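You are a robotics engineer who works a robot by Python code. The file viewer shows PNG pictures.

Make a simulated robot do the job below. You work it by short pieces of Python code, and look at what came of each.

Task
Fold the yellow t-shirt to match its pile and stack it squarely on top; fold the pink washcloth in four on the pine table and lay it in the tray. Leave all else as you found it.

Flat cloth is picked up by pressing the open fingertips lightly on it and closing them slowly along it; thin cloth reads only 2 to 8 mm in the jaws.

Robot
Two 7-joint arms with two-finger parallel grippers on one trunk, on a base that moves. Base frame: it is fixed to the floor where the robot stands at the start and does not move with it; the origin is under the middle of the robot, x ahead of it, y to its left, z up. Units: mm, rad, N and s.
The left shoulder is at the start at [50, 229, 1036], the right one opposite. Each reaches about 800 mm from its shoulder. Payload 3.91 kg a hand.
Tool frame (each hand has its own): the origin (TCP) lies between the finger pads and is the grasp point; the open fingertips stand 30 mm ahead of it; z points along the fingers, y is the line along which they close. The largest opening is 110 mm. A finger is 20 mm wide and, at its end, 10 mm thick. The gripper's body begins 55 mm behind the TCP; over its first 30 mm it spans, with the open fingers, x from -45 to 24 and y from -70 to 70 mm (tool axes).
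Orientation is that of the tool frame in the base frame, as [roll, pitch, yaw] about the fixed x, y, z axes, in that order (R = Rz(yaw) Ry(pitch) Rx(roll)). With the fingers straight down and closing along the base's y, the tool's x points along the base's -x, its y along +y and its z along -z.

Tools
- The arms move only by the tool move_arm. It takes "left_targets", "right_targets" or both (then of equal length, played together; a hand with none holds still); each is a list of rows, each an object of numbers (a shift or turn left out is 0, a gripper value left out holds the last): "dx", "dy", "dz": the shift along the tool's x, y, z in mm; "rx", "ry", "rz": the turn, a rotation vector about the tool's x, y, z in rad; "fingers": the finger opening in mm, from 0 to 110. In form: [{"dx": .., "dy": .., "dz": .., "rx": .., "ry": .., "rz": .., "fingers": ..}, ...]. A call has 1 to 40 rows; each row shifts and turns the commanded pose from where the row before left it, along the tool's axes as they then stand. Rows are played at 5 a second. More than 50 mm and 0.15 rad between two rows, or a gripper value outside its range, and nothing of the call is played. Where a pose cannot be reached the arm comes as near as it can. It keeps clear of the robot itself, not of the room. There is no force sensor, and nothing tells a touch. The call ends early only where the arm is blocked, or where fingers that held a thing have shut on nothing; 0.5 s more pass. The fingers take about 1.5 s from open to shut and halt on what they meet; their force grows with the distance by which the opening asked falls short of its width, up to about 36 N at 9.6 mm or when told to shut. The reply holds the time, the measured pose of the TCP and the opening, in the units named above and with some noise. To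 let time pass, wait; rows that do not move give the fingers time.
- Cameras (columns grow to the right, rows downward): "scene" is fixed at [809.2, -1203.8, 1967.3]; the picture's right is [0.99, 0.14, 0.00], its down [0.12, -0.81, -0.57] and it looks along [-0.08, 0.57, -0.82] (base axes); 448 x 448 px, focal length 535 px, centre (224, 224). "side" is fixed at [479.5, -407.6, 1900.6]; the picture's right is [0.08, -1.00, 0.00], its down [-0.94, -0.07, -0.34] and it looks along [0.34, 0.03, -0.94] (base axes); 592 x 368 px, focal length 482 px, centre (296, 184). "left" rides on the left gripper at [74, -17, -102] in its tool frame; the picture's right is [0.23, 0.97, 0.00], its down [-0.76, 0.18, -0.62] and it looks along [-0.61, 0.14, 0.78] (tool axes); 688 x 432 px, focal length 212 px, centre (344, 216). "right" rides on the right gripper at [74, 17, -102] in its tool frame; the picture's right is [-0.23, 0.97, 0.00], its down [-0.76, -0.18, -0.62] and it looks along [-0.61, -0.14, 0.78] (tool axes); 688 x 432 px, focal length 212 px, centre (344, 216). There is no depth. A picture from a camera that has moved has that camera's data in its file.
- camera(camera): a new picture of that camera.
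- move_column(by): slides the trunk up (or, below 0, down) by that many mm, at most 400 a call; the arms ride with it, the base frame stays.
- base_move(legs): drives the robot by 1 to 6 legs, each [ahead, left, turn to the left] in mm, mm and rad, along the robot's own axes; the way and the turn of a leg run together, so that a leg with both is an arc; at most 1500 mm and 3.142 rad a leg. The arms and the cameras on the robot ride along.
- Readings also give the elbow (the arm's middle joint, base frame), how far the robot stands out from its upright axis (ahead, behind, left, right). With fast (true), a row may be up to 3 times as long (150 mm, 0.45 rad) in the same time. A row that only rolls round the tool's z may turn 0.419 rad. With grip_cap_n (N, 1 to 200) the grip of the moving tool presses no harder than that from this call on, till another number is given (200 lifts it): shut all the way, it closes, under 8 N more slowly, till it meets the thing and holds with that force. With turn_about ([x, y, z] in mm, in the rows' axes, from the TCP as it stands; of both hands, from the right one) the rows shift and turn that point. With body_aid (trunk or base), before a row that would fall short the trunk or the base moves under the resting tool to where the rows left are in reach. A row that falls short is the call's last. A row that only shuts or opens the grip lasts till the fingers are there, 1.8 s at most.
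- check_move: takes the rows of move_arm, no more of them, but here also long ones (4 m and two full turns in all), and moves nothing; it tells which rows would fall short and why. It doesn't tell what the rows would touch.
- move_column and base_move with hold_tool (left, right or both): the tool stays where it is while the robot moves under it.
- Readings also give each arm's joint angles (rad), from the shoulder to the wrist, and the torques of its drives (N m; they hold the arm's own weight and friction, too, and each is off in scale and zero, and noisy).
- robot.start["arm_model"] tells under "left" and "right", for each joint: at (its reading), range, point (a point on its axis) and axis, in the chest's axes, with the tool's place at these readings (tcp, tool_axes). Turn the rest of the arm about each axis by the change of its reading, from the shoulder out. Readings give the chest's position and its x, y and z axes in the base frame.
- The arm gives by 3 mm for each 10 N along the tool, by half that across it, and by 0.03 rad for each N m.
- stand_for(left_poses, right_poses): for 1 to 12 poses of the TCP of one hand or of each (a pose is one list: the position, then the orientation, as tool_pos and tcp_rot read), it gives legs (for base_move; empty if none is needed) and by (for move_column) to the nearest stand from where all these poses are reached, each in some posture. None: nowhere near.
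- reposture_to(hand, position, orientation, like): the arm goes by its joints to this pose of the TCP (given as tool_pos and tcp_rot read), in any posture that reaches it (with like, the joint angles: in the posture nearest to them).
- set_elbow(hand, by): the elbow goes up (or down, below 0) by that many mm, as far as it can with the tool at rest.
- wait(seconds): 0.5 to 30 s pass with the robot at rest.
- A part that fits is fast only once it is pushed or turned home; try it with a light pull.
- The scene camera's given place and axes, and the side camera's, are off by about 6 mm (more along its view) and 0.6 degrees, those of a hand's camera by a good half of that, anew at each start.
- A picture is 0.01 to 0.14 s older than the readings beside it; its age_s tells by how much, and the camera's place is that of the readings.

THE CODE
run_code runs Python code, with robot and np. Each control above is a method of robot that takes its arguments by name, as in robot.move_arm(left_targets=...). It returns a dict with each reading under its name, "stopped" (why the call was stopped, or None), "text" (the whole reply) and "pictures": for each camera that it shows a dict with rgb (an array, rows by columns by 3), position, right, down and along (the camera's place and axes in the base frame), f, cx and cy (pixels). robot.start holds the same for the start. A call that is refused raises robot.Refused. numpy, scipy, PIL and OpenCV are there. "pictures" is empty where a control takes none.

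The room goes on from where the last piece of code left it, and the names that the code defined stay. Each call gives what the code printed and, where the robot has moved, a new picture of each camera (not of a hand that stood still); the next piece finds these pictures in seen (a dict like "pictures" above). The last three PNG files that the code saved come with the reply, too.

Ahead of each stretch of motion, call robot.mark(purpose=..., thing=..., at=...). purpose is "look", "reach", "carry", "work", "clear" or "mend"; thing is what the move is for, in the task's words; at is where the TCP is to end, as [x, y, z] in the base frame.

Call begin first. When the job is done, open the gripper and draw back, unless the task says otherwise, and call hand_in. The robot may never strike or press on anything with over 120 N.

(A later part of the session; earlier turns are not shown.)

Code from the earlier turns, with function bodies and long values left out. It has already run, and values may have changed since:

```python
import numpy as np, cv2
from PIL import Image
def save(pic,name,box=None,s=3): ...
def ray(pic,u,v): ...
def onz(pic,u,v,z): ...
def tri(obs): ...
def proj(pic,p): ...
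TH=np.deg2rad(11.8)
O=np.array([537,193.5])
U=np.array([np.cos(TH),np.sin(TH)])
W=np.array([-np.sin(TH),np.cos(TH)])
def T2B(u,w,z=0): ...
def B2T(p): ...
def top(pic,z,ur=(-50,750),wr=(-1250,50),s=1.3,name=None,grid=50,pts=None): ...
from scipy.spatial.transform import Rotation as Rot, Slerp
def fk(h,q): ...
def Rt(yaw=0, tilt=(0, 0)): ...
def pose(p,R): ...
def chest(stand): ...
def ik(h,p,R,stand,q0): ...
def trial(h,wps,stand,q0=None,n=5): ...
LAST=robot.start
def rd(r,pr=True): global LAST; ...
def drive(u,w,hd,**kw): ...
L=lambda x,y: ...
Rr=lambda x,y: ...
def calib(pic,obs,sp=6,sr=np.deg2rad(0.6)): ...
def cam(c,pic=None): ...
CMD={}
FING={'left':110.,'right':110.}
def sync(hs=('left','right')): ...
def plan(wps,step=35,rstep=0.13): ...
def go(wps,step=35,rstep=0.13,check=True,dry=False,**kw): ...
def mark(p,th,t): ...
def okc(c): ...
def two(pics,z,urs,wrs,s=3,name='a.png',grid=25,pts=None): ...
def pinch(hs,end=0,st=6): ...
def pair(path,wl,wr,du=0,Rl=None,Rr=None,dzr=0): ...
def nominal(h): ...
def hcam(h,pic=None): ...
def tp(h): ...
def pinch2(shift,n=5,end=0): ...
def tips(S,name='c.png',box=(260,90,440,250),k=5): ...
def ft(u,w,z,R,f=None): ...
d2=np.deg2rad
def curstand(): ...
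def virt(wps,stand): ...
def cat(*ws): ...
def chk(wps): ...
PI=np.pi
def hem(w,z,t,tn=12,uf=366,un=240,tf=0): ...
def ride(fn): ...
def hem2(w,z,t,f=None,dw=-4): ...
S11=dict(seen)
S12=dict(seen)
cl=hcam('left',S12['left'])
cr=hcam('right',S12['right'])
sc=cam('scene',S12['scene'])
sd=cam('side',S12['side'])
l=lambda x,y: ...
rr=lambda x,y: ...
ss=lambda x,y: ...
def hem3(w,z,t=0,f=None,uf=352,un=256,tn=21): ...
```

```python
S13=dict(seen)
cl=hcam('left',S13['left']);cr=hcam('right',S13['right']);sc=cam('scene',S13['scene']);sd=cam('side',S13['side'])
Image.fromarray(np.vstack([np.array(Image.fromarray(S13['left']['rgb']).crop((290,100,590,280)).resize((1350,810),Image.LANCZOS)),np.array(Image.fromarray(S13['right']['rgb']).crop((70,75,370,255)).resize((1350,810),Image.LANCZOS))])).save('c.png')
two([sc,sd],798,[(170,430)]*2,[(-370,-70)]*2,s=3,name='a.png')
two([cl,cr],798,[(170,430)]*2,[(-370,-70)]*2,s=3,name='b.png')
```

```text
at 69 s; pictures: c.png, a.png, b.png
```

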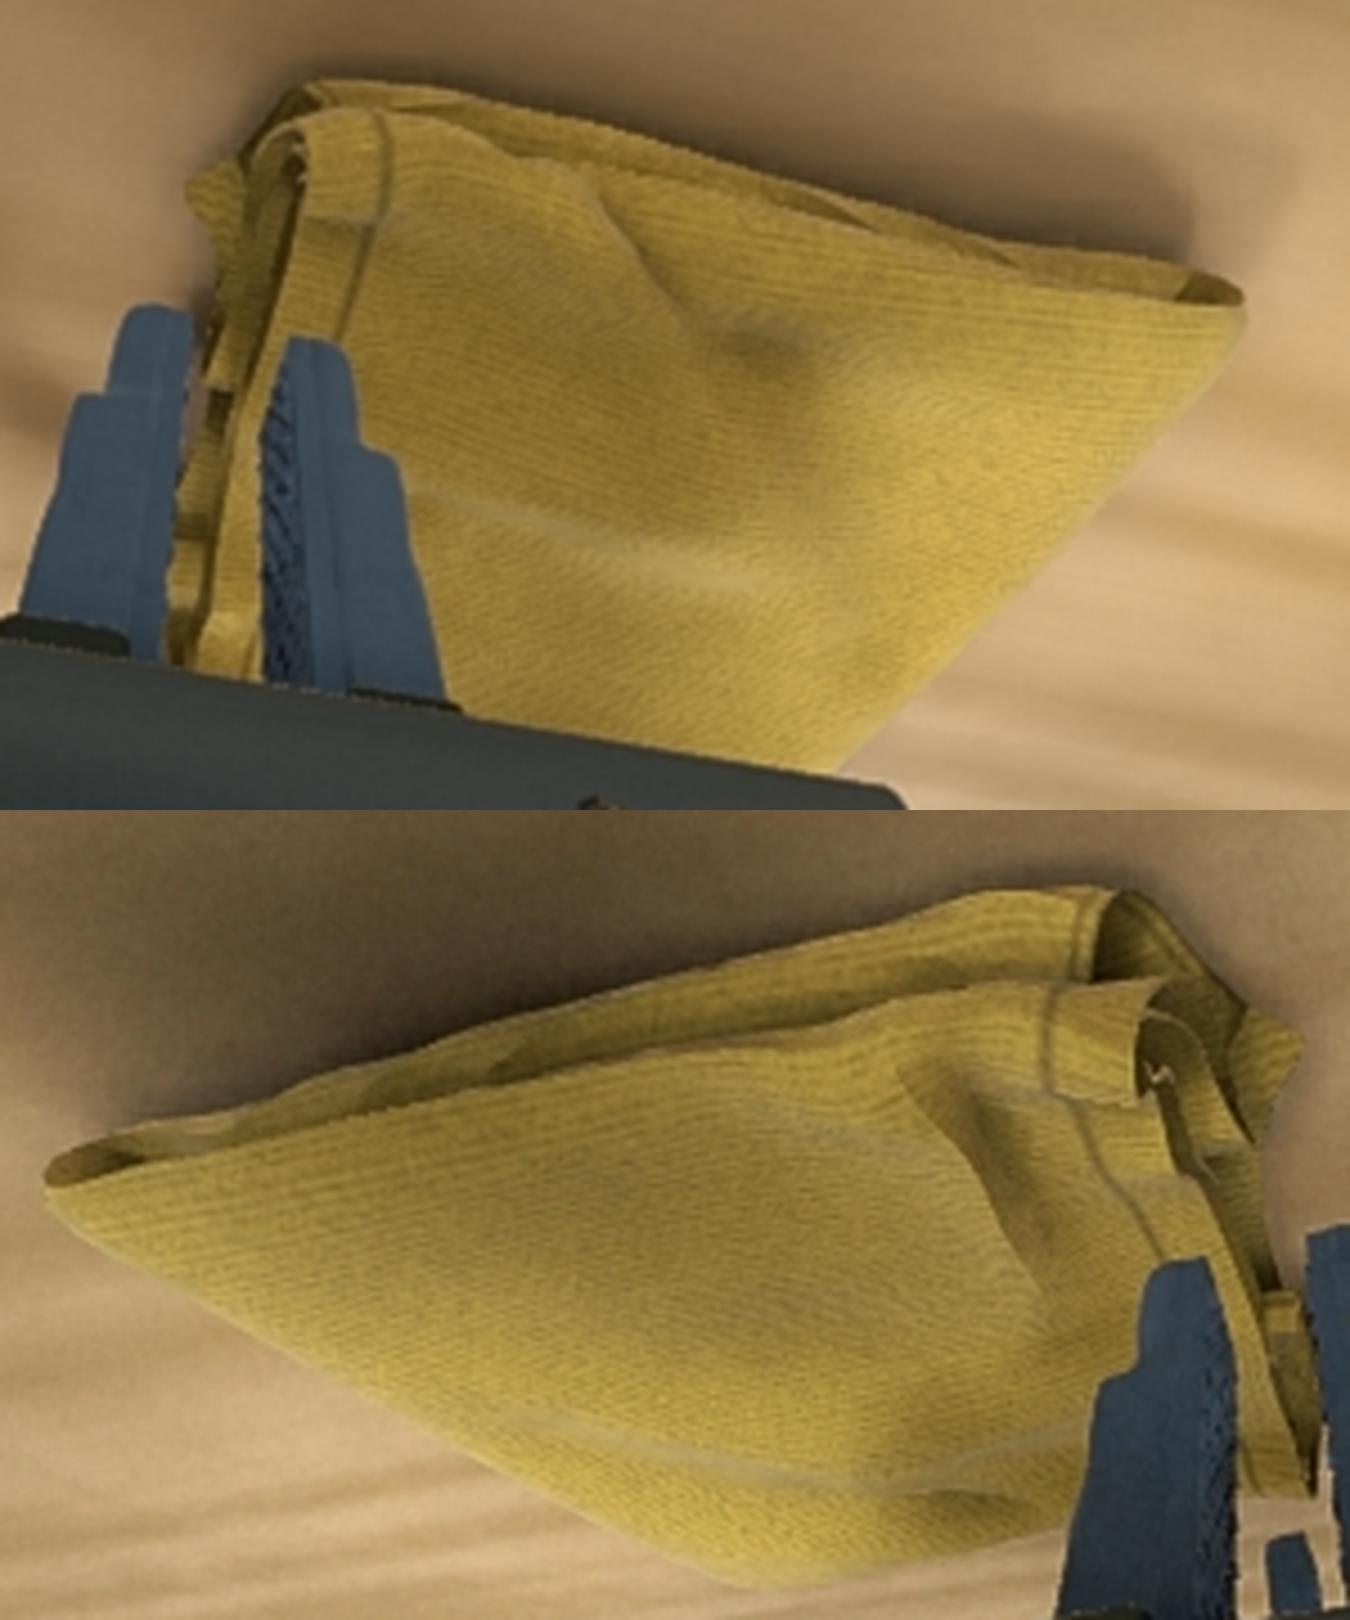

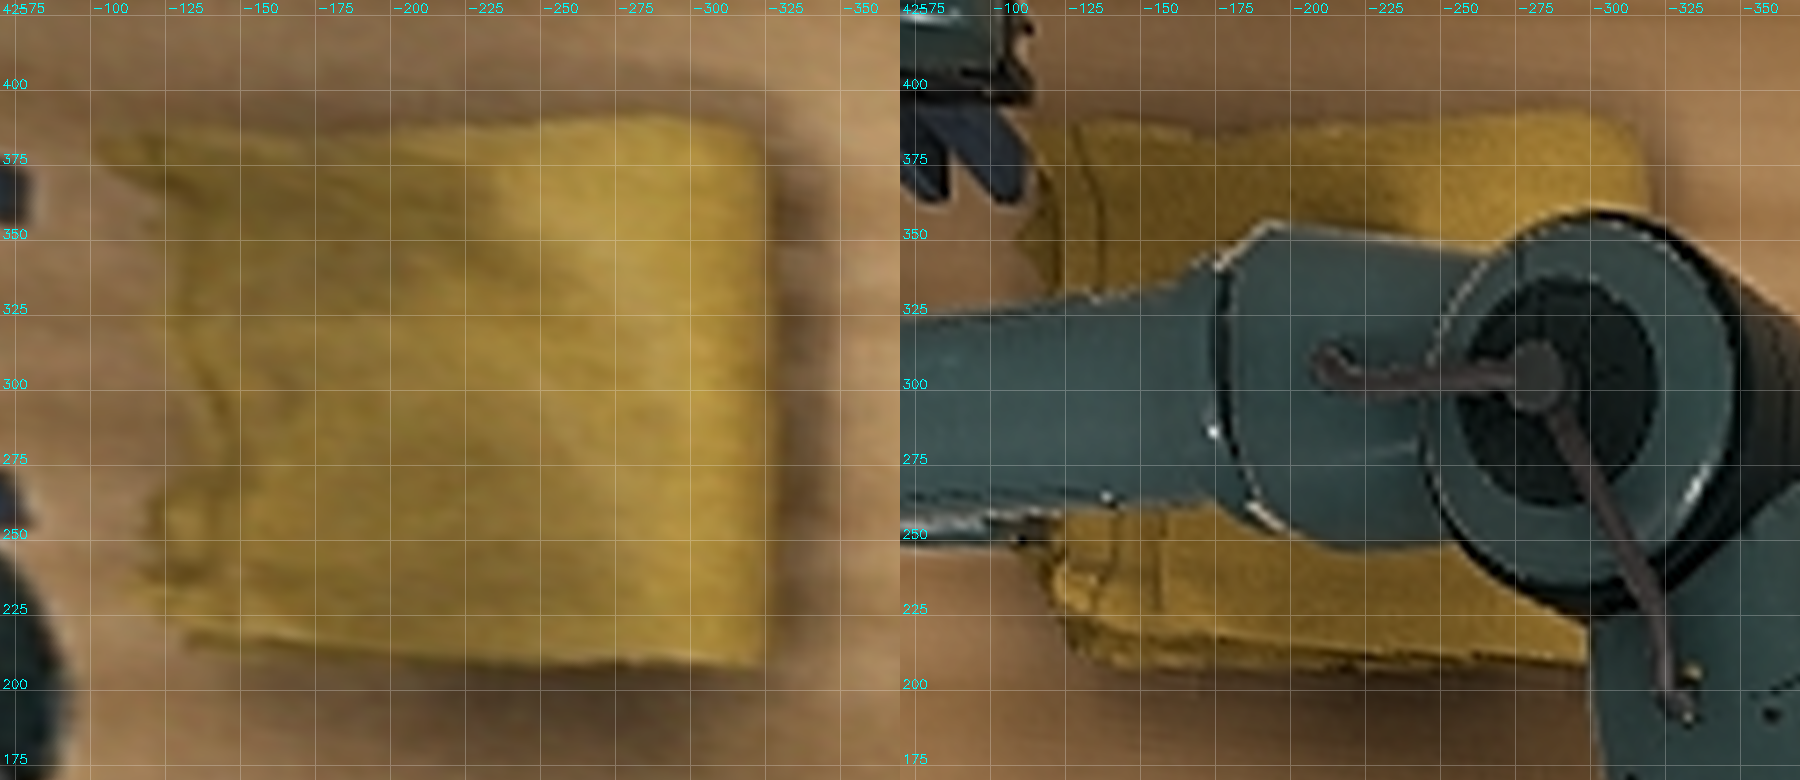

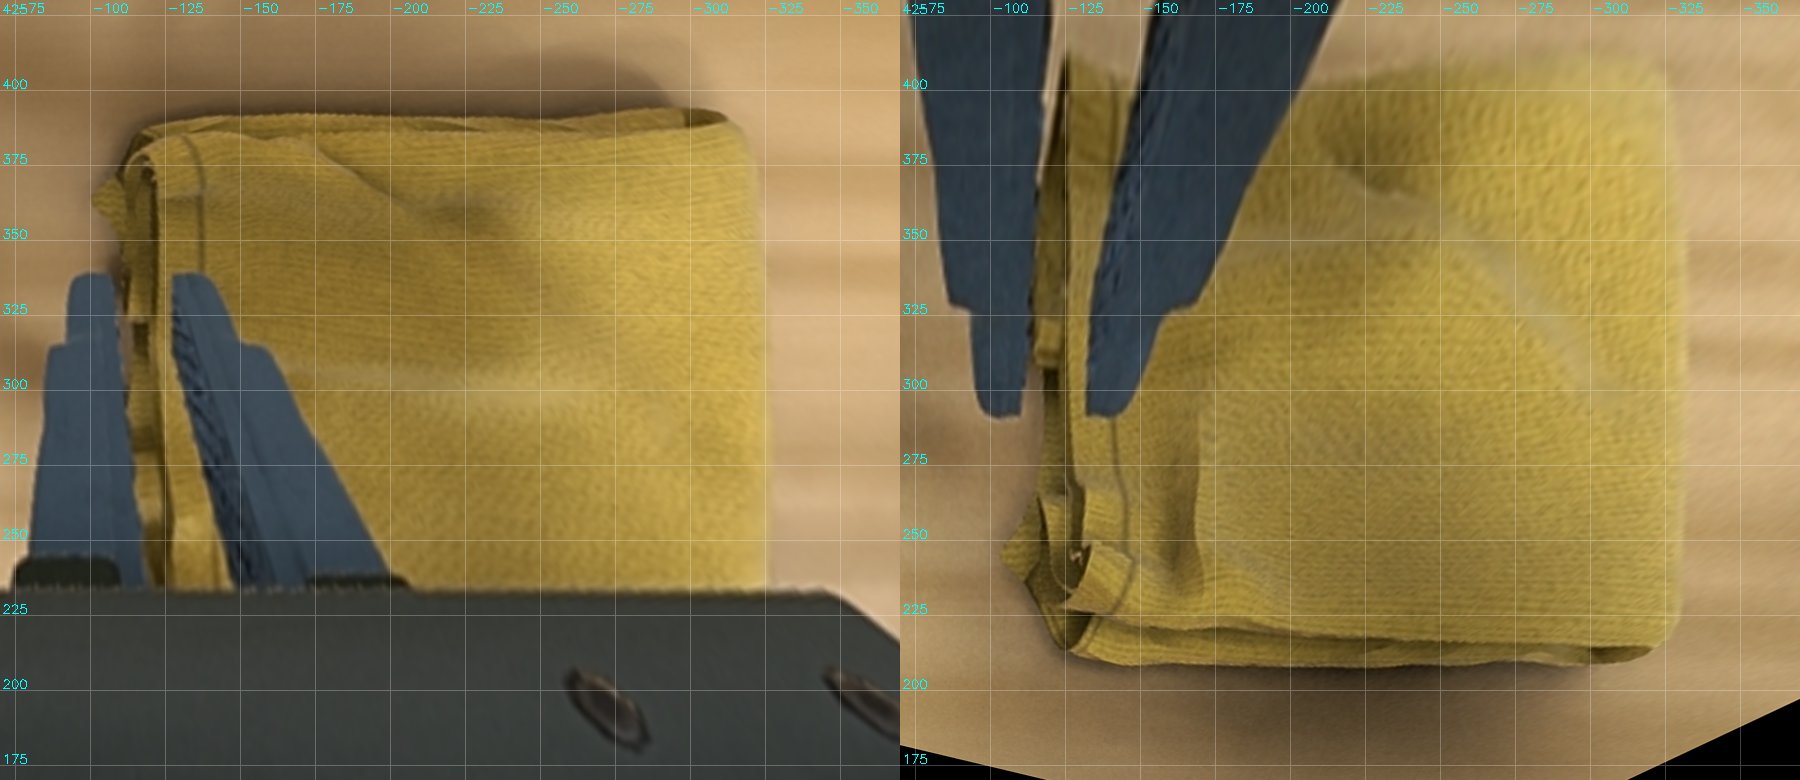

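```python
def Rh(yaw,t,splay=0,al=0):
    """yaw about the fingers; splay: lean toward +u; t: lean toward +w; al: turn of all that about the vertical (table frame, degrees)"""
    return (Rot.from_euler('z',TH+d2(al))*Rot.from_euler('x',d2(t))*Rot.from_euler('y',-d2(splay))*Rot.from_euler('z',d2(yaw))).as_matrix()@np.diag([-1,1,-1.])
def duo(c,al,t,half=68,yr=0,sp=14,f=None,sl=0,yl=179.9):
    n=np.array([np.cos(d2(al)),np.sin(d2(al))])
    return {'left':[ft(c[0]+half*n[0],c[1]+half*n[1],c[2],Rh(yl,t,sl,al),f)],'right':[ft(c[0]-half*n[0],c[1]-half*n[1],c[2],Rh(yr,t,sp,al),f)]}
def pile_path(al=99.5,**k):
    d=np.array([np.cos(d2(al-90)),np.sin(d2(al-90))]);e=np.array([91,-792.])
    return cat(*[duo((*(e+d*s),z),al,t,**k) for s,z,t in [(225,1050,-25),(130,945,-38),(15,835,-48),(-25,850,-48)]])
for yr,sp in ((0,14),(-179.9,22)):
  for ps in ((-380,-790,0.166,1131),(-380,-880,0.4,1131)):
    print('==',yr,ps)
    k=dict(yr=yr,sp=sp)
    pre=[] 
    A=cat(duo((300,-380,860),0,20,yr=yr/2,sp=sp),duo((300,-345,830),0,50,**k),duo((300,-315,797),0,50,**k),duo((290,-330,900),10,35,**k),duo((260,-420,1050),45,0,**k))
    chk(cat(virt(A,(-215,-540,0,1131)),virt(pile_path(**k),ps)))
```

```text
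== 0 (-380, -790, 0.166, 1131)
left hand would fall short: row 7, 8, 9 (row 7: the arm would meet the other arm; short by 114.0 mm and 0.175 rad; another posture of the arm reaches the last pose; with body_aid the robot looks for a place from which the rows are in reach)
right hand would fall short: row 6, 7, 8, 9 (row 6: joint 7 at its end (1 is at the shoulder); short by 220.0 mm and 0.576 rad; another posture of the arm reaches the last pose; with body_aid the robot looks for a place from which the rows are in reach)
== 0 (-380, -880, 0.4, 1131)
left hand would fall short: row 6, 7, 8 (row 6: joint 2, 4 at its end (1 is at the shoulder); short by 60.0 mm and 0.14 rad; another posture of the arm reaches the last pose; with body_aid the robot looks for a place from which the rows are in reach)
right hand would fall short: row 6, 7, 8, 9 (row 6: joint 7 at its end (1 is at the shoulder); short by 223.0 mm and 0.419 rad; another posture of the arm reaches the last pose; with body_aid the robot looks for a place from which the rows are in reach)
== -179.9 (-380, -790, 0.166, 1131)
left hand would fall short: row 8, 9 (row 8: joint 5, 7 at its end (1 is at the shoulder); short by 32.0 mm and 0.035 rad; another posture of the arm reaches the last pose; with body_aid the robot looks for a place from which the rows are in reach)
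== -179.9 (-380, -880, 0.4, 1131)
left hand would fall short: row 6 (row 6: joint 2, 4 at its end (1 is at the shoulder); short by 60.0 mm and 0.14 rad; another posture of the arm reaches the last pose; with body_aid the robot looks for a place from which the rows are in reach)
right hand would fall short: row 8, 9 (row 8: joint 5 at its end (1 is at the shoulder); short by 14.0 mm and 0.017 rad; another posture of the arm reaches the last pose; with body_aid the robot looks for a place from which the rows are in reach)
at 69 s; pictures: scene, side
```

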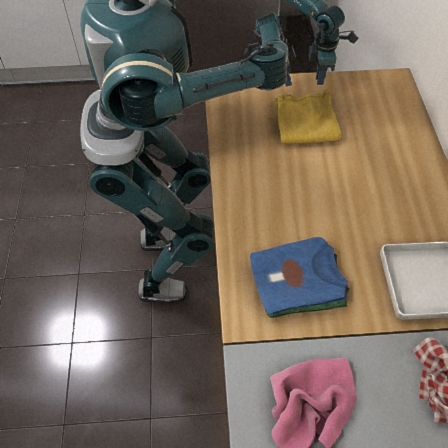

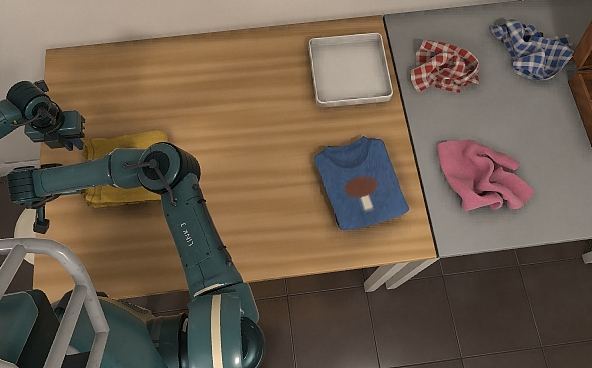

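```python
def pile_path(al=99.5,te=-48,**k):
    d=np.array([np.cos(d2(al-90)),np.sin(d2(al-90))]);e=np.array([91,-792.])
    return cat(*[duo((*(e+d*s),z),al,t,**k) for s,z,t in [(225,1050,-25),(130,945,(te-25)/2),(15,835,te),(-20,855,te)]])
k=dict(yr=-179.9,sp=22)
A=cat(duo((300,-380,860),0,20,yr=-90,sp=22),duo((300,-345,830),0,50,**k),duo((300,-315,797),0,50,**k),duo((290,-330,900),10,35,**k),duo((260,-420,1050),45,0,**k))
for te in (-48,-35):
  for ps in ((-400,-820,0.166,1131),(-400,-790,0.166,1040),(-400,-830,0.166,1040),(-350,-830,0.166,1040),(-400,-850,0.3,1040)):
    print('==',te,ps)
    chk(cat(virt(A,(-215,-540,0,1131)),virt(pile_path(te=te,**k),ps)))
```

```text
== -48 (-400, -820, 0.166, 1131)
left hand would fall short: row 6, 8, 9 (row 6: the arm is stretched; short by 17.0 mm and 0.052 rad; another posture of the arm reaches the last pose; with body_aid the robot looks for a place from which the rows are in reach)
== -48 (-400, -790, 0.166, 1040)
left hand would fall short: row 6 (row 6: the arm is stretched; short by 62.0 mm and 0.192 rad; the last pose is in reach with the trunk moved by 100.0 mm; with body_aid the robot looks for a place from which the rows are in reach)
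== -48 (-400, -830, 0.166, 1040)
left hand would fall short: row 6 (row 6: the arm is stretched; short by 50.0 mm and 0.175 rad; the last pose is in reach with the trunk moved by 50.0 mm; with body_aid the robot looks for a place from which the rows are in reach)
right hand would fall short: row 6 (row 6: the arm is stretched; short by 3.0 mm and 0.0 rad; another posture of the arm reaches the last pose; with body_aid the robot looks for a place from which the rows are in reach)
== -48 (-350, -830, 0.166, 1040)
every row is in reach
== -48 (-400, -850, 0.3, 1040)
left hand would fall short: row 6, 7 (row 6: the arm is stretched; short by 92.0 mm and 0.244 rad; the last pose is in reach with the trunk moved by 100.0 mm; with body_aid the robot looks for a place from which the rows are in reach)
== -35 (-400, -820, 0.166, 1131)
left hand would fall short: row 6 (row 6: the arm is stretched; short by 17.0 mm and 0.052 rad; the last pose is in reach with the trunk moved by 100.0 mm; with body_aid the robot looks for a place from which the rows are in reach)
== -35 (-400, -790, 0.166, 1040)
left hand would fall short: row 6 (row 6: the arm is stretched; short by 62.0 mm and 0.192 rad; the last pose is in reach with the trunk moved by -200.0 mm; with body_aid the robot looks for a place from which the rows are in reach)
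== -35 (-400, -830, 0.166, 1040)
left hand would fall short: row 6 (row 6: the arm is stretched; short by 50.0 mm and 0.175 rad; the last pose is in reach with the trunk moved by -150.0 mm; with body_aid the robot looks for a place from which the rows are in reach)
right hand would fall short: row 6 (row 6: the arm is stretched; short by 3.0 mm and 0.0 rad; another posture of the arm reaches the last pose; with body_aid the robot looks for a place from which the rows are in reach)
== -35 (-350, -830, 0.166, 1040)
every row is in reach
== -35 (-400, -850, 0.3, 1040)
left hand would fall short: row 6, 7 (row 6: the arm is stretched; short by 92.0 mm and 0.244 rad; the last pose is in reach with the trunk moved by -200.0 mm; with body_aid the robot looks for a place from which the rows are in reach)
at 69 s; pictures: scene, side
```

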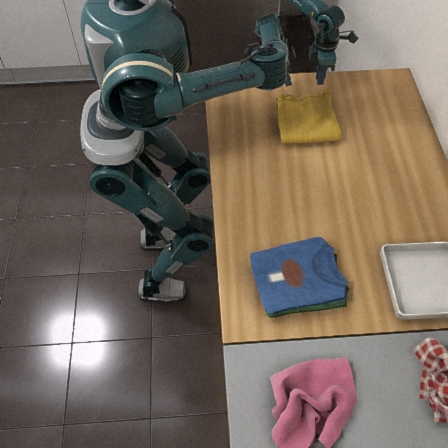

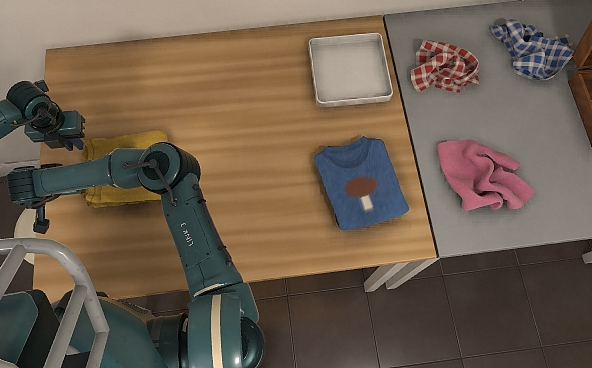

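```python
def pile_path(al=99.5,te=-48,t0=-36,**k):
    d=np.array([np.cos(d2(al-90)),np.sin(d2(al-90))]);e=np.array([91,-792.])
    return cat(*[duo((*(e+d*s),z),al,t,**k) for s,z,t in [(235,1055,t0),(130,945,(te+t0)/2),(15,835,te),(-20,855,te)]])
for z in (1070,1095):
  for te in (-48,-40):
    for ps in ((-370,-830,0.166,z),(-390,-830,0.166,z)):
        print('==',te,ps)
        chk(cat(virt(A,(-215,-540,0,z)),virt(pile_path(te=te,**k),ps)))
```

```text
== -48 (-370, -830, 0.166, 1070)
every row is in reach
== -48 (-390, -830, 0.166, 1070)
every row is in reach
== -40 (-370, -830, 0.166, 1070)
every row is in reach
== -40 (-390, -830, 0.166, 1070)
every row is in reach
== -48 (-370, -830, 0.166, 1095)
left hand would fall short: row 8, 9 (row 8: joint 5, 7 at its end (1 is at the shoulder); short by 10.0 mm and 0.017 rad; another posture of the arm reaches the last pose; with body_aid the robot looks for a place from which the rows are in reach)
== -48 (-390, -830, 0.166, 1095)
left hand would fall short: row 9 (row 9: joint 5, 7 at its end (1 is at the shoulder); short by 11.0 mm and 0.017 rad; another posture of the arm reaches the last pose; with body_aid the robot looks for a place from which the rows are in reach)
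== -40 (-370, -830, 0.166, 1095)
every row is in reach
== -40 (-390, -830, 0.166, 1095)
every row is in reach
at 69 s; pictures: scene, side
```

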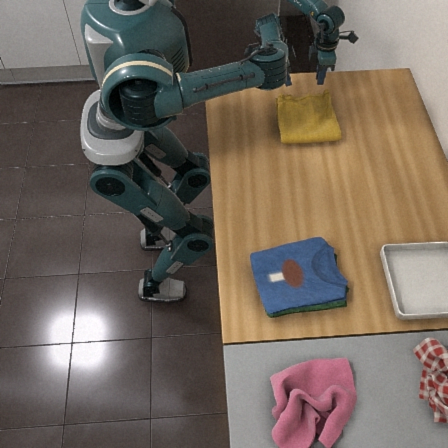

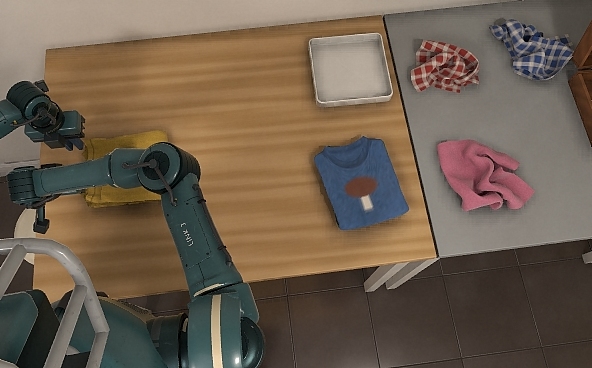

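```python
mark('reach','yellow t-shirt',(368,-325,825))
r=ride(lambda:drive(-215,-540,0))
dz=1070-LAST['chest position'][2]
k=dict(yr=-179.9,sp=18)
def rollpath():
    L=[ft(366,-385,885,Rh(179.9,8),42),ft(368,-368,888,Rh(179.9,28),42),ft(368,-352,826-dz,Rh(179.9,45),42)]
    Rr_=[ft(222,-400,885,Rh(-60,8,20),42),ft(220,-380,888,Rh(-120,28,20),42),ft(232,-356,826-dz,Rh(-179.9,45,18),42)]
    return {'left':L,'right':Rr_}
w=rollpath()
r=go(w,step=35,rstep=0.145)
r=ride(lambda:robot.move_column(by=float(dz)))
```

```text
leg [-6.636150684116324, -281.7359319471615, -0.0032727008001991464]
left T [ 346.1 -394.1  875.2] w 13.8 q [ 1.54  0.44 -1.76  1.22 -1.53  1.37  0.78] tau [17.   0.7  6.   0.5  0.  -0.  -0. ]
right T [ 239.3 -398.   871.7] w 13.8 q [ 1.59 -0.23 -1.88  1.29 -1.84  1.27 -1.52] tau [12.4  1.5  4.7 -2.  -0.3  0.3 -0.1]
base [-214.4 -541.  1137.1] hd 0.001 clock 72.0
left meas-cmd [ 0.1 -0.2  0.2]
right meas-cmd [ 0.  -0.6 -0.3]
rows 25
left T [ 368.3 -374.8  914.6] w 41.8 q [ 1.6   0.01 -2.07  0.82 -1.76  1.8   0.78] tau [17.4  0.1  3.4 -1.3 -0.6  0.5  0.1]
right T [ 222.8 -377.4  913.2] w 41.8 q [ 0.98  0.12 -1.24  1.68 -2.35  1.03  1.54] tau [11.3 -1.9  4.7  2.7 -0.4 -0.4 -0.1]
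base [-214.3 -541.2 1137.8] hd 0.001 clock 77.5
left meas-cmd [ 0.3 -1.6  0.3] rot 0.007
right meas-cmd [ 0.1 -1.3 -0.1] rot 0.011
left T [ 367.9 -374.3  848. ] w 41.8 q [ 1.61  0.01 -2.07  0.83 -1.75  1.8   0.78] tau [17.2 -0.   3.3 -1.5 -0.6  0.4  0.1]
right T [ 222.8 -377.2  846.9] w 41.8 q [ 0.98  0.12 -1.24  1.68 -2.35  1.03  1.54] tau [10.9 -1.5  4.5  2.2 -0.4 -0.6 -0.2]
base [-214.3 -541.2 1069.7] hd 0.001 clock 78.8
left meas-cmd [ 0.  -1.2  1.8]
right meas-cmd [ 0.1 -1.2  1.7]
at 79 s; pictures: scene, right, left, side
```

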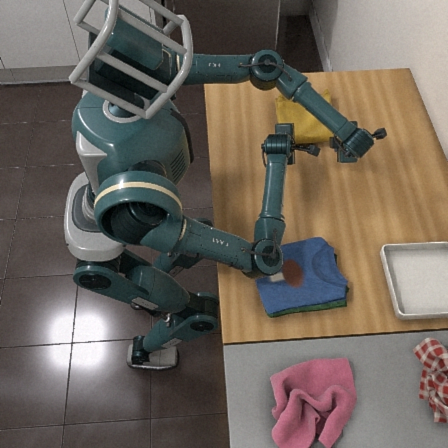

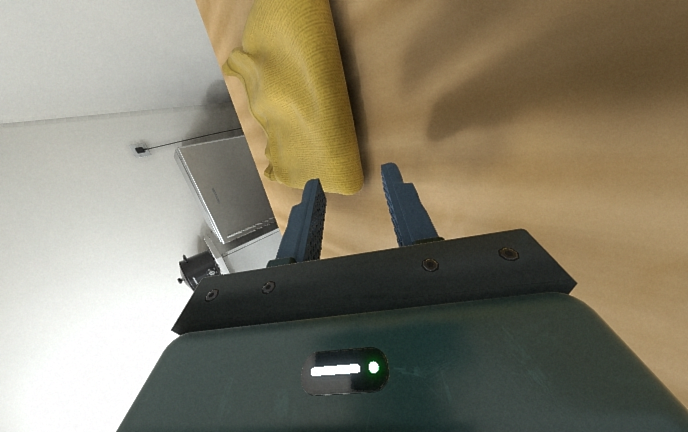

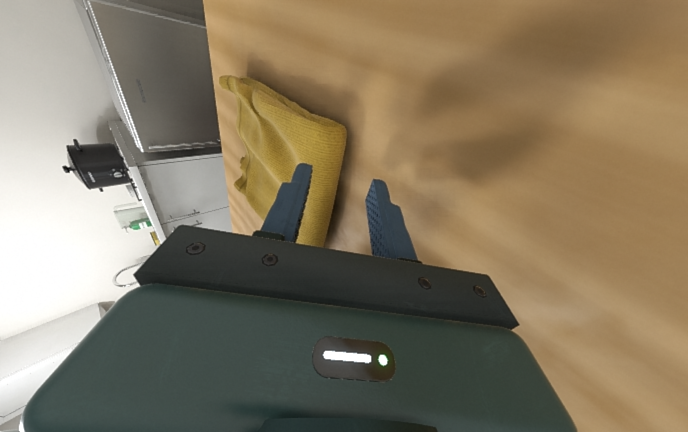

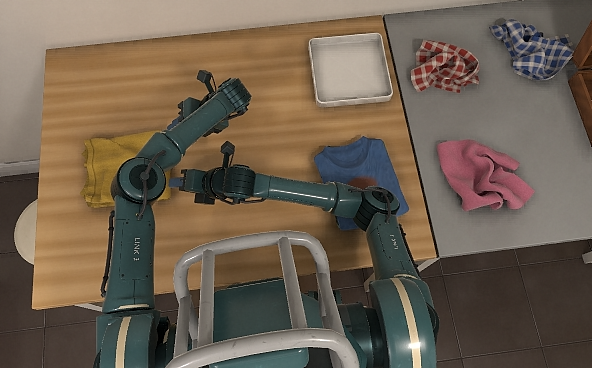

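```python
sync();S14=dict(seen)
def yellow(pic):
    hsv=cv2.cvtColor(np.ascontiguousarray(pic['rgb']).astype(np.uint8),cv2.COLOR_RGB2HSV)
    return (hsv[...,0]>=20)&(hsv[...,0]<=32)&(hsv[...,1]>120)
def section(pics,u,wr=(-360,-260),zr=(770,840),s=6):
    ws=np.arange(wr[1],wr[0],-1/s);zs=np.arange(zr[1],zr[0],-1/s)
    ZZ,WW=np.meshgrid(zs,ws,indexing='ij')
    p=np.stack([O[0]+U[0]*u+W[0]*WW,O[1]+U[1]*u+W[1]*WW,ZZ],-1);ims=[]
    for pic in pics:
        uv=proj(pic,p).astype(np.float32)
        im=cv2.remap(np.ascontiguousarray(pic['rgb']).astype(np.uint8),uv[...,0]-.5,uv[...,1]-.5,cv2.INTER_CUBIC)
        for z in range(zr[0],zr[1],10):
            y=int((zr[1]-z)*s);cv2.line(im,(0,y),(im.shape[1],y),(200,200,200),1);cv2.putText(im,str(z),(2,y-2),0,0.42,(0,255,255),1)
        for w in range(wr[0],wr[1],10):
            x=int((wr[1]-w)*s);cv2.line(im,(x,0),(x,im.shape[0]),(200,200,200),1);cv2.putText(im,str(w),(x+2,12),0,0.42,(0,255,255),1)
        ims.append(im)
    return np.hstack(ims)
a=section([hcam('left',S14['left']),hcam('left',S13['left']),hcam('left',S11['left'])],366)
b=section([hcam('right',S14['right']),hcam('right',S13['right']),hcam('right',S11['right'])],234)
Image.fromarray(np.vstack([a,b])).save('a.png')
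tips(S14,'b.png',box=(210,40,440,260),k=4)
```

```text
at 79 s; pictures: a.png, b.png
```

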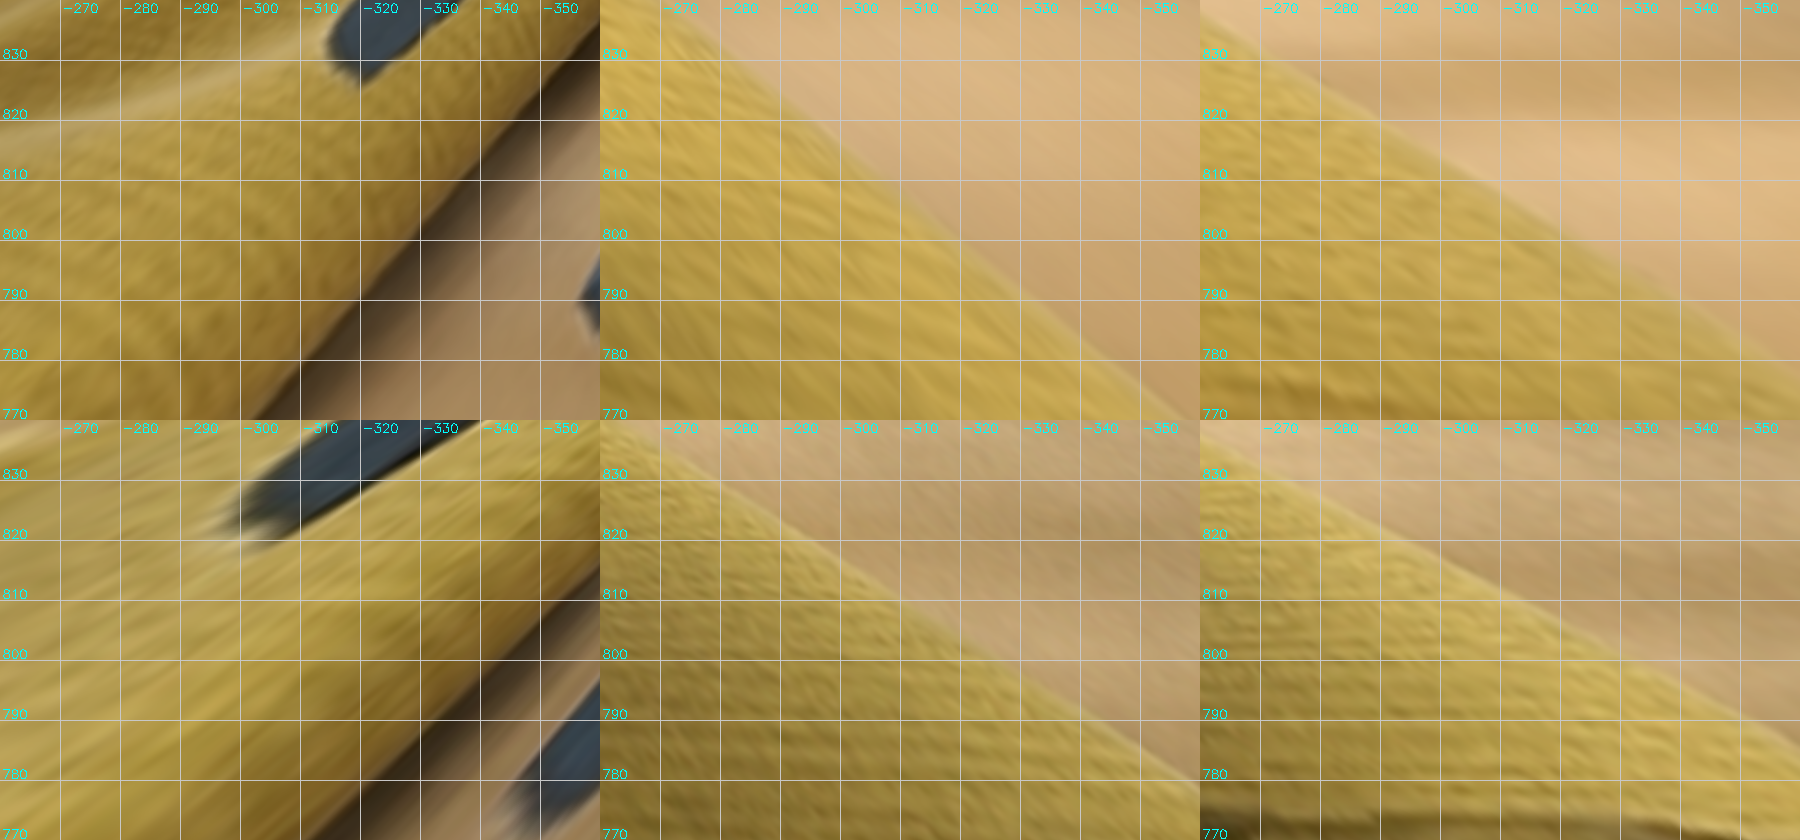

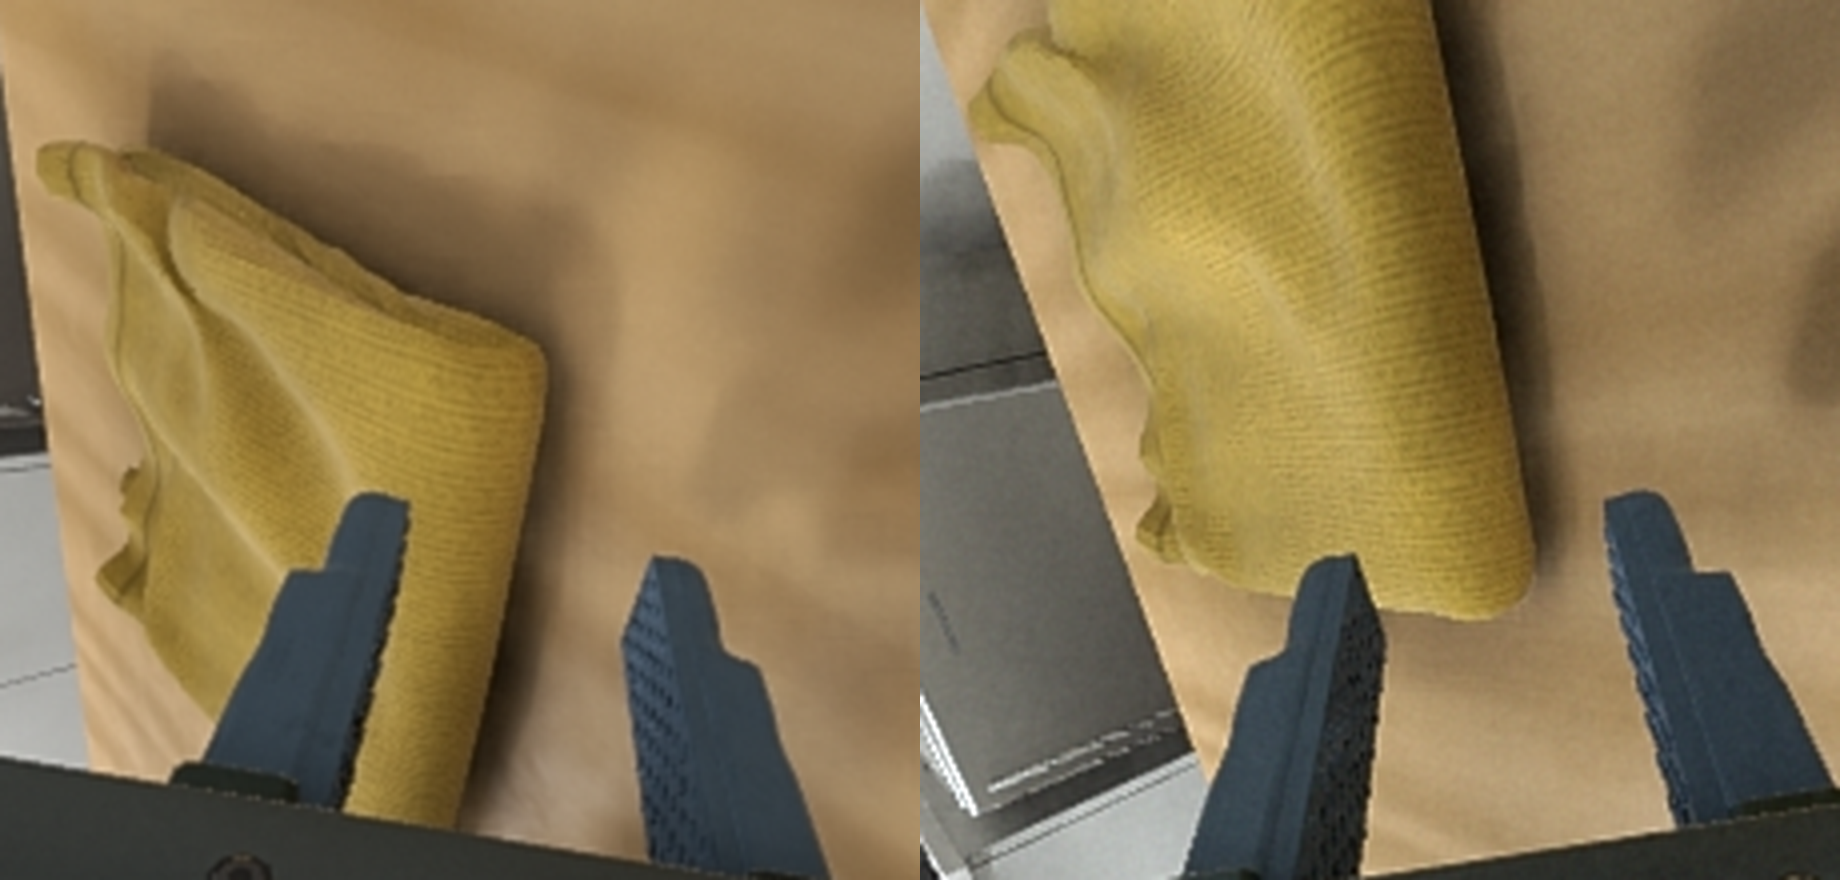

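```python
RL=Rh(179.9,45);RRt=Rh(-179.9,45,18)
r=go({'left':[ft(368,-320,806,RL),ft(368,-312,803,RL),ft(368,-299,803,RL)],'right':[ft(233,-330,807,RRt),ft(233,-322,804,RRt),ft(233,-309,804,RRt)]},step=[12,6,6])
S15={h:hcam(h) for h in('left','right')};tips(S15,'a.png',box=(230,60,440,260),k=4)
```

```text
rows 7
left T [ 368.3 -324.3  827. ] w 41.8 q [ 1.6   0.14 -2.09  0.94 -1.78  1.72  0.78] tau [14.5  4.3  1.6 -1.7 -0.8  0.6  0.1]
right T [ 224.1 -330.3  823.5] w 41.8 q [ 0.96 -0.03 -1.28  1.51 -2.42  0.98  1.54] tau [11.5 -2.6  4.9  3.1 -0.3 -0.5 -0.1]
base [-214.3 -541.2 1069.8] hd 0.001 clock 80.6
left meas-cmd [ 0.3 -4.   2.8] rot 0.015
right meas-cmd [ 0.4 -1.1 -0.7] rot 0.004
at 81 s; pictures: scene, right, left, side, a.png
```

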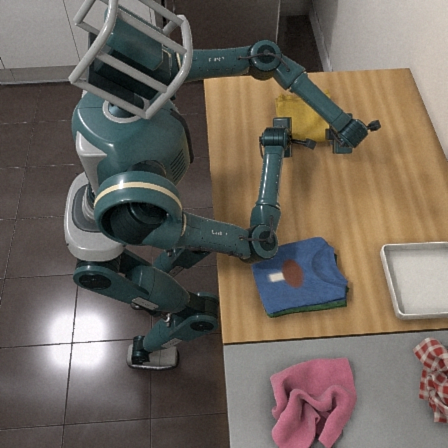

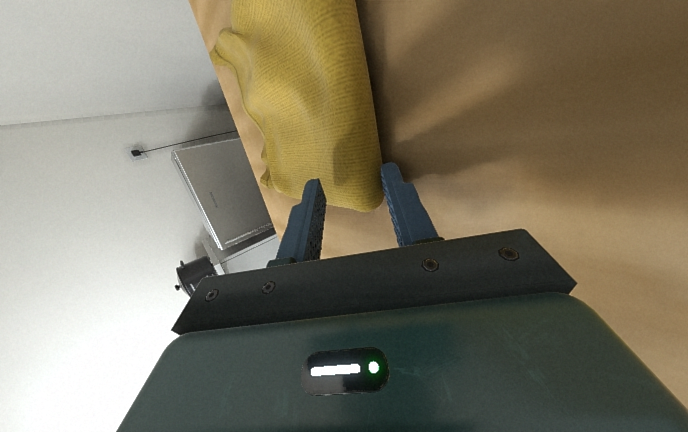

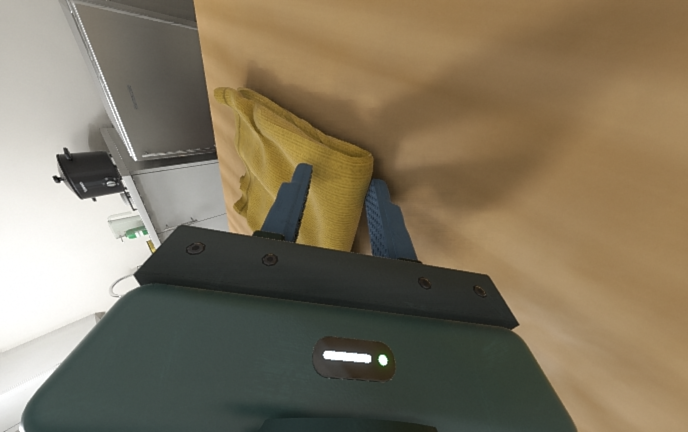

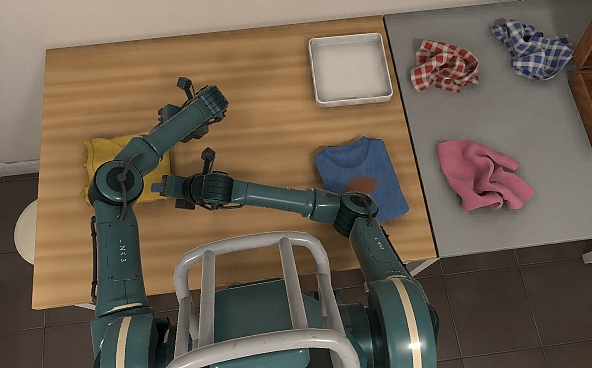

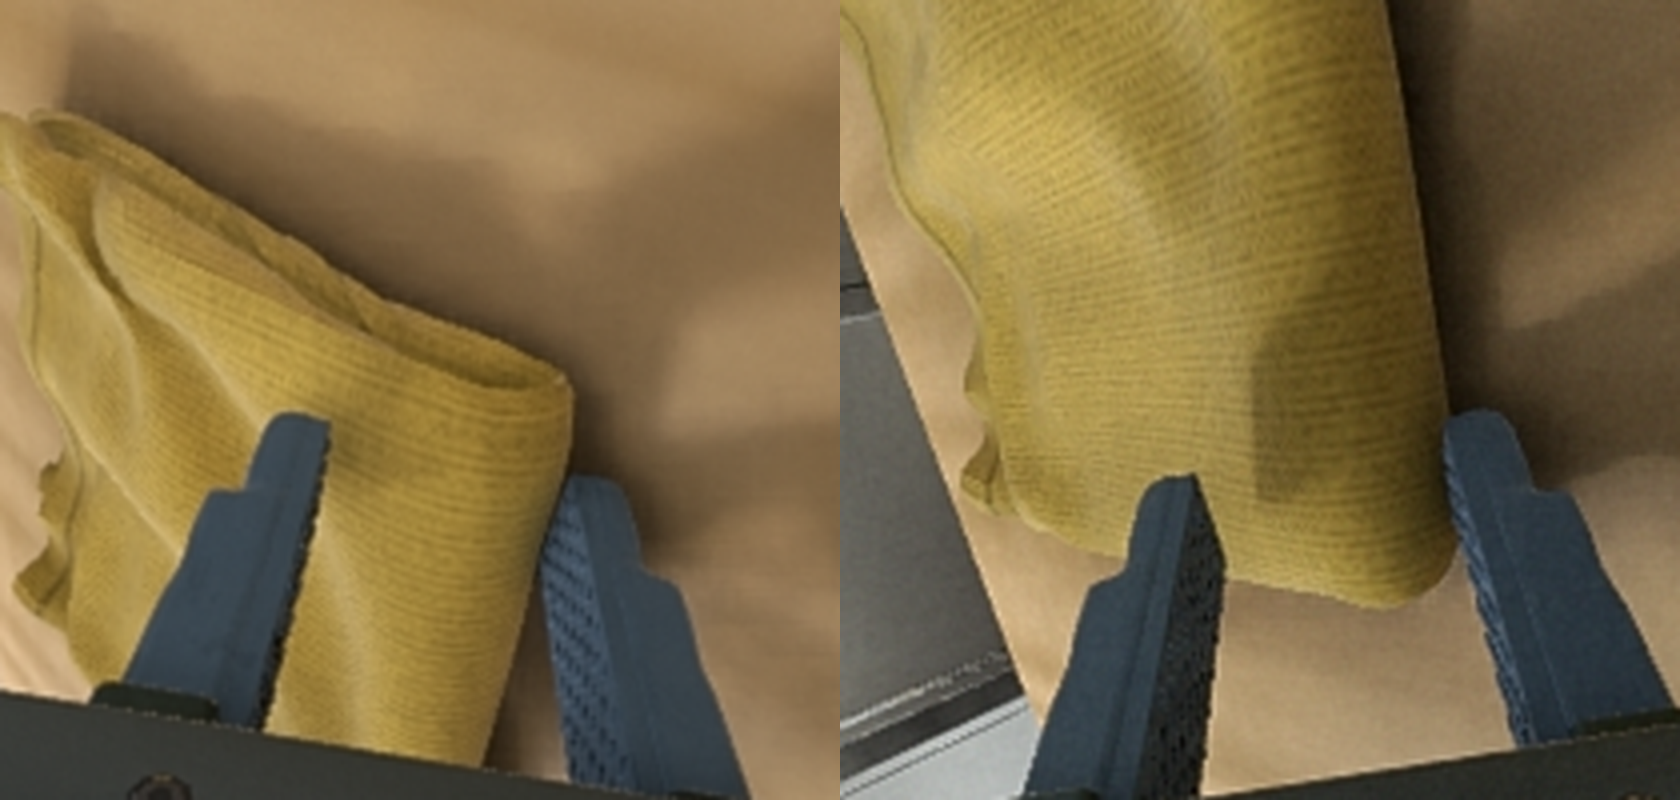

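```python
def pinch3(shift,n=7,end=0,pre=None):
    """close slowly while each hand shifts by shift[h] (table u,w,z); pre: a small shift before that"""
    args={}
    for h,sh in shift.items():
        p0,R=CMD[h];rows=[]
        if pre:
            dv=np.r_[U*pre[h][0]+W*pre[h][1],pre[h][2]];d=R.T@dv;p0=p0+dv
            rows+=[dict(dx=float(d[0]),dy=float(d[1]),dz=float(d[2])),dict(dx=0.)]
        dv=np.r_[U*sh[0]+W*sh[1],sh[2]];d=R.T@dv/n
        fs=np.linspace(FING[h],end,n+1)[1:]
        rows+=[dict(dx=float(d[0]),dy=float(d[1]),dz=float(d[2]),fingers=float(f)) for f in fs]+[dict(dx=0.)]*2
        args[h+'_targets']=rows;CMD[h]=(p0+dv,R);FING[h]=float(end)
    return rd(robot.move_arm(**args))
r=pinch3({'left':(0,-8,-10),'right':(0,-8,-10)},pre={'left':(0,2,1.5),'right':(0,4,-1)})
```

```text
left T [ 367.9 -326.   817.2] w 7.1 q [ 1.58  0.12 -2.1   0.9  -1.79  1.72  0.79] tau [15.4 -0.9  3.6 -0.6 -0.  -0.1  0.1]
right T [ 223.3 -332.9  812.7] w 8.3 q [ 0.94 -0.02 -1.28  1.51 -2.44  0.97  1.54] tau [10.4 -1.7  4.1  3.  -0.2 -0.2 -0.2]
base [-214.3 -541.2 1069.8] hd 0.001 clock 86.0
at 86 s; pictures: scene, right, left, side
```

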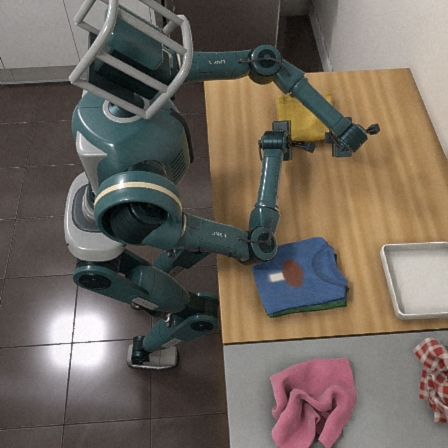

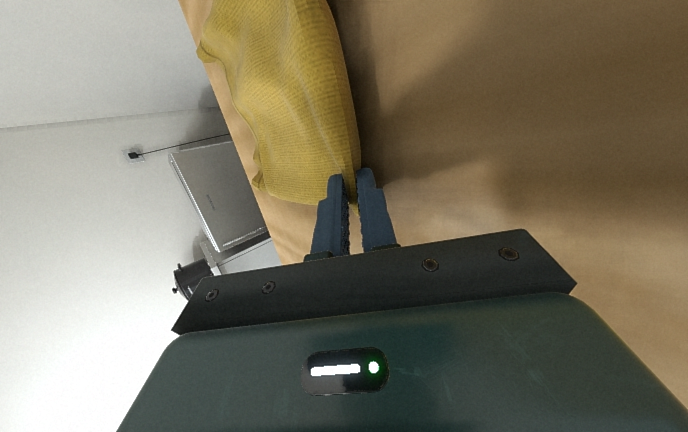

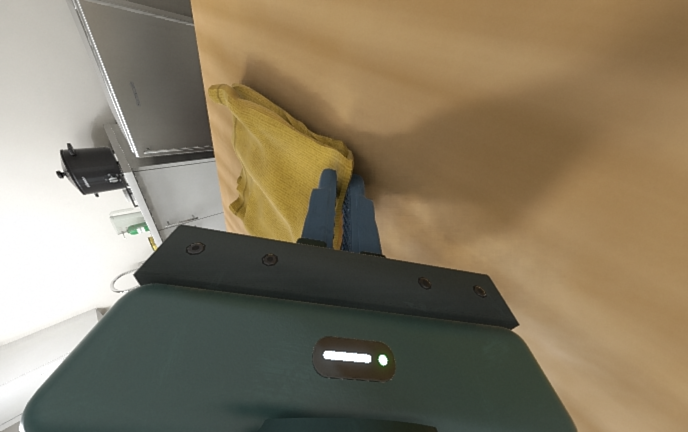

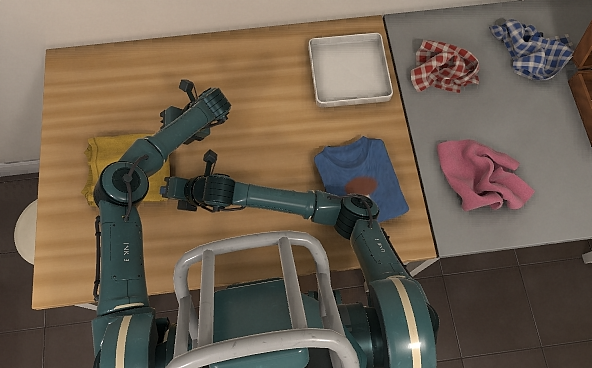

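```python
k=dict(yr=-179.9,sp=18)
def duo2(c,al,t,half=68,f=None,sk=0):
    n=np.array([np.cos(d2(al+sk)),np.sin(d2(al+sk))])
    return {'left':[ft(c[0]+half*n[0],c[1]+half*n[1],c[2],Rh(179.9,t,0,al),f)],'right':[ft(c[0]-half*n[0],c[1]-half*n[1],c[2],Rh(-179.9,t,18,al),f)]}
lift=cat(duo2((300.5,-308,815),0,44,sk=3.4),duo2((300,-300,880),0,32,sk=3),duo2((297,-290,970),2,12,sk=2),duo2((295,-330,1045),20,-4,sk=1),duo2((380,-470,1056),58,-22,68.5),duo2((488,-581,1056),90,-36,69))
mark('carry','yellow t-shirt',(100,-790,855))
r=go(lift,step=[10,22,26,26,30,30],rstep=0.11)
```

```text
rows 27
left T [ 470.6 -511.9 1079.9] w 6.5 q [ 1.94  0.01 -1.76  0.73 -1.6   1.26  2.32] tau [18.4  2.3  3.8 -1.4 -0.6 -0.5  0.1]
right T [ 467.7 -663.6 1071.4] w 7.5 q [ 1.8   0.41 -1.48  1.03 -1.58  1.15 -1.01] tau [15.6  1.4  4.4 -1.2 -0.4 -0.5 -0.1]
base [-214.3 -541.2 1069.9] hd 0.001 clock 92.2
left meas-cmd [ 0.2  0.1 -0.4] rot 0.006
right meas-cmd [-3.5 -4.3 -7.7] rot 0.017
at 92 s; pictures: scene, right, left, side
```

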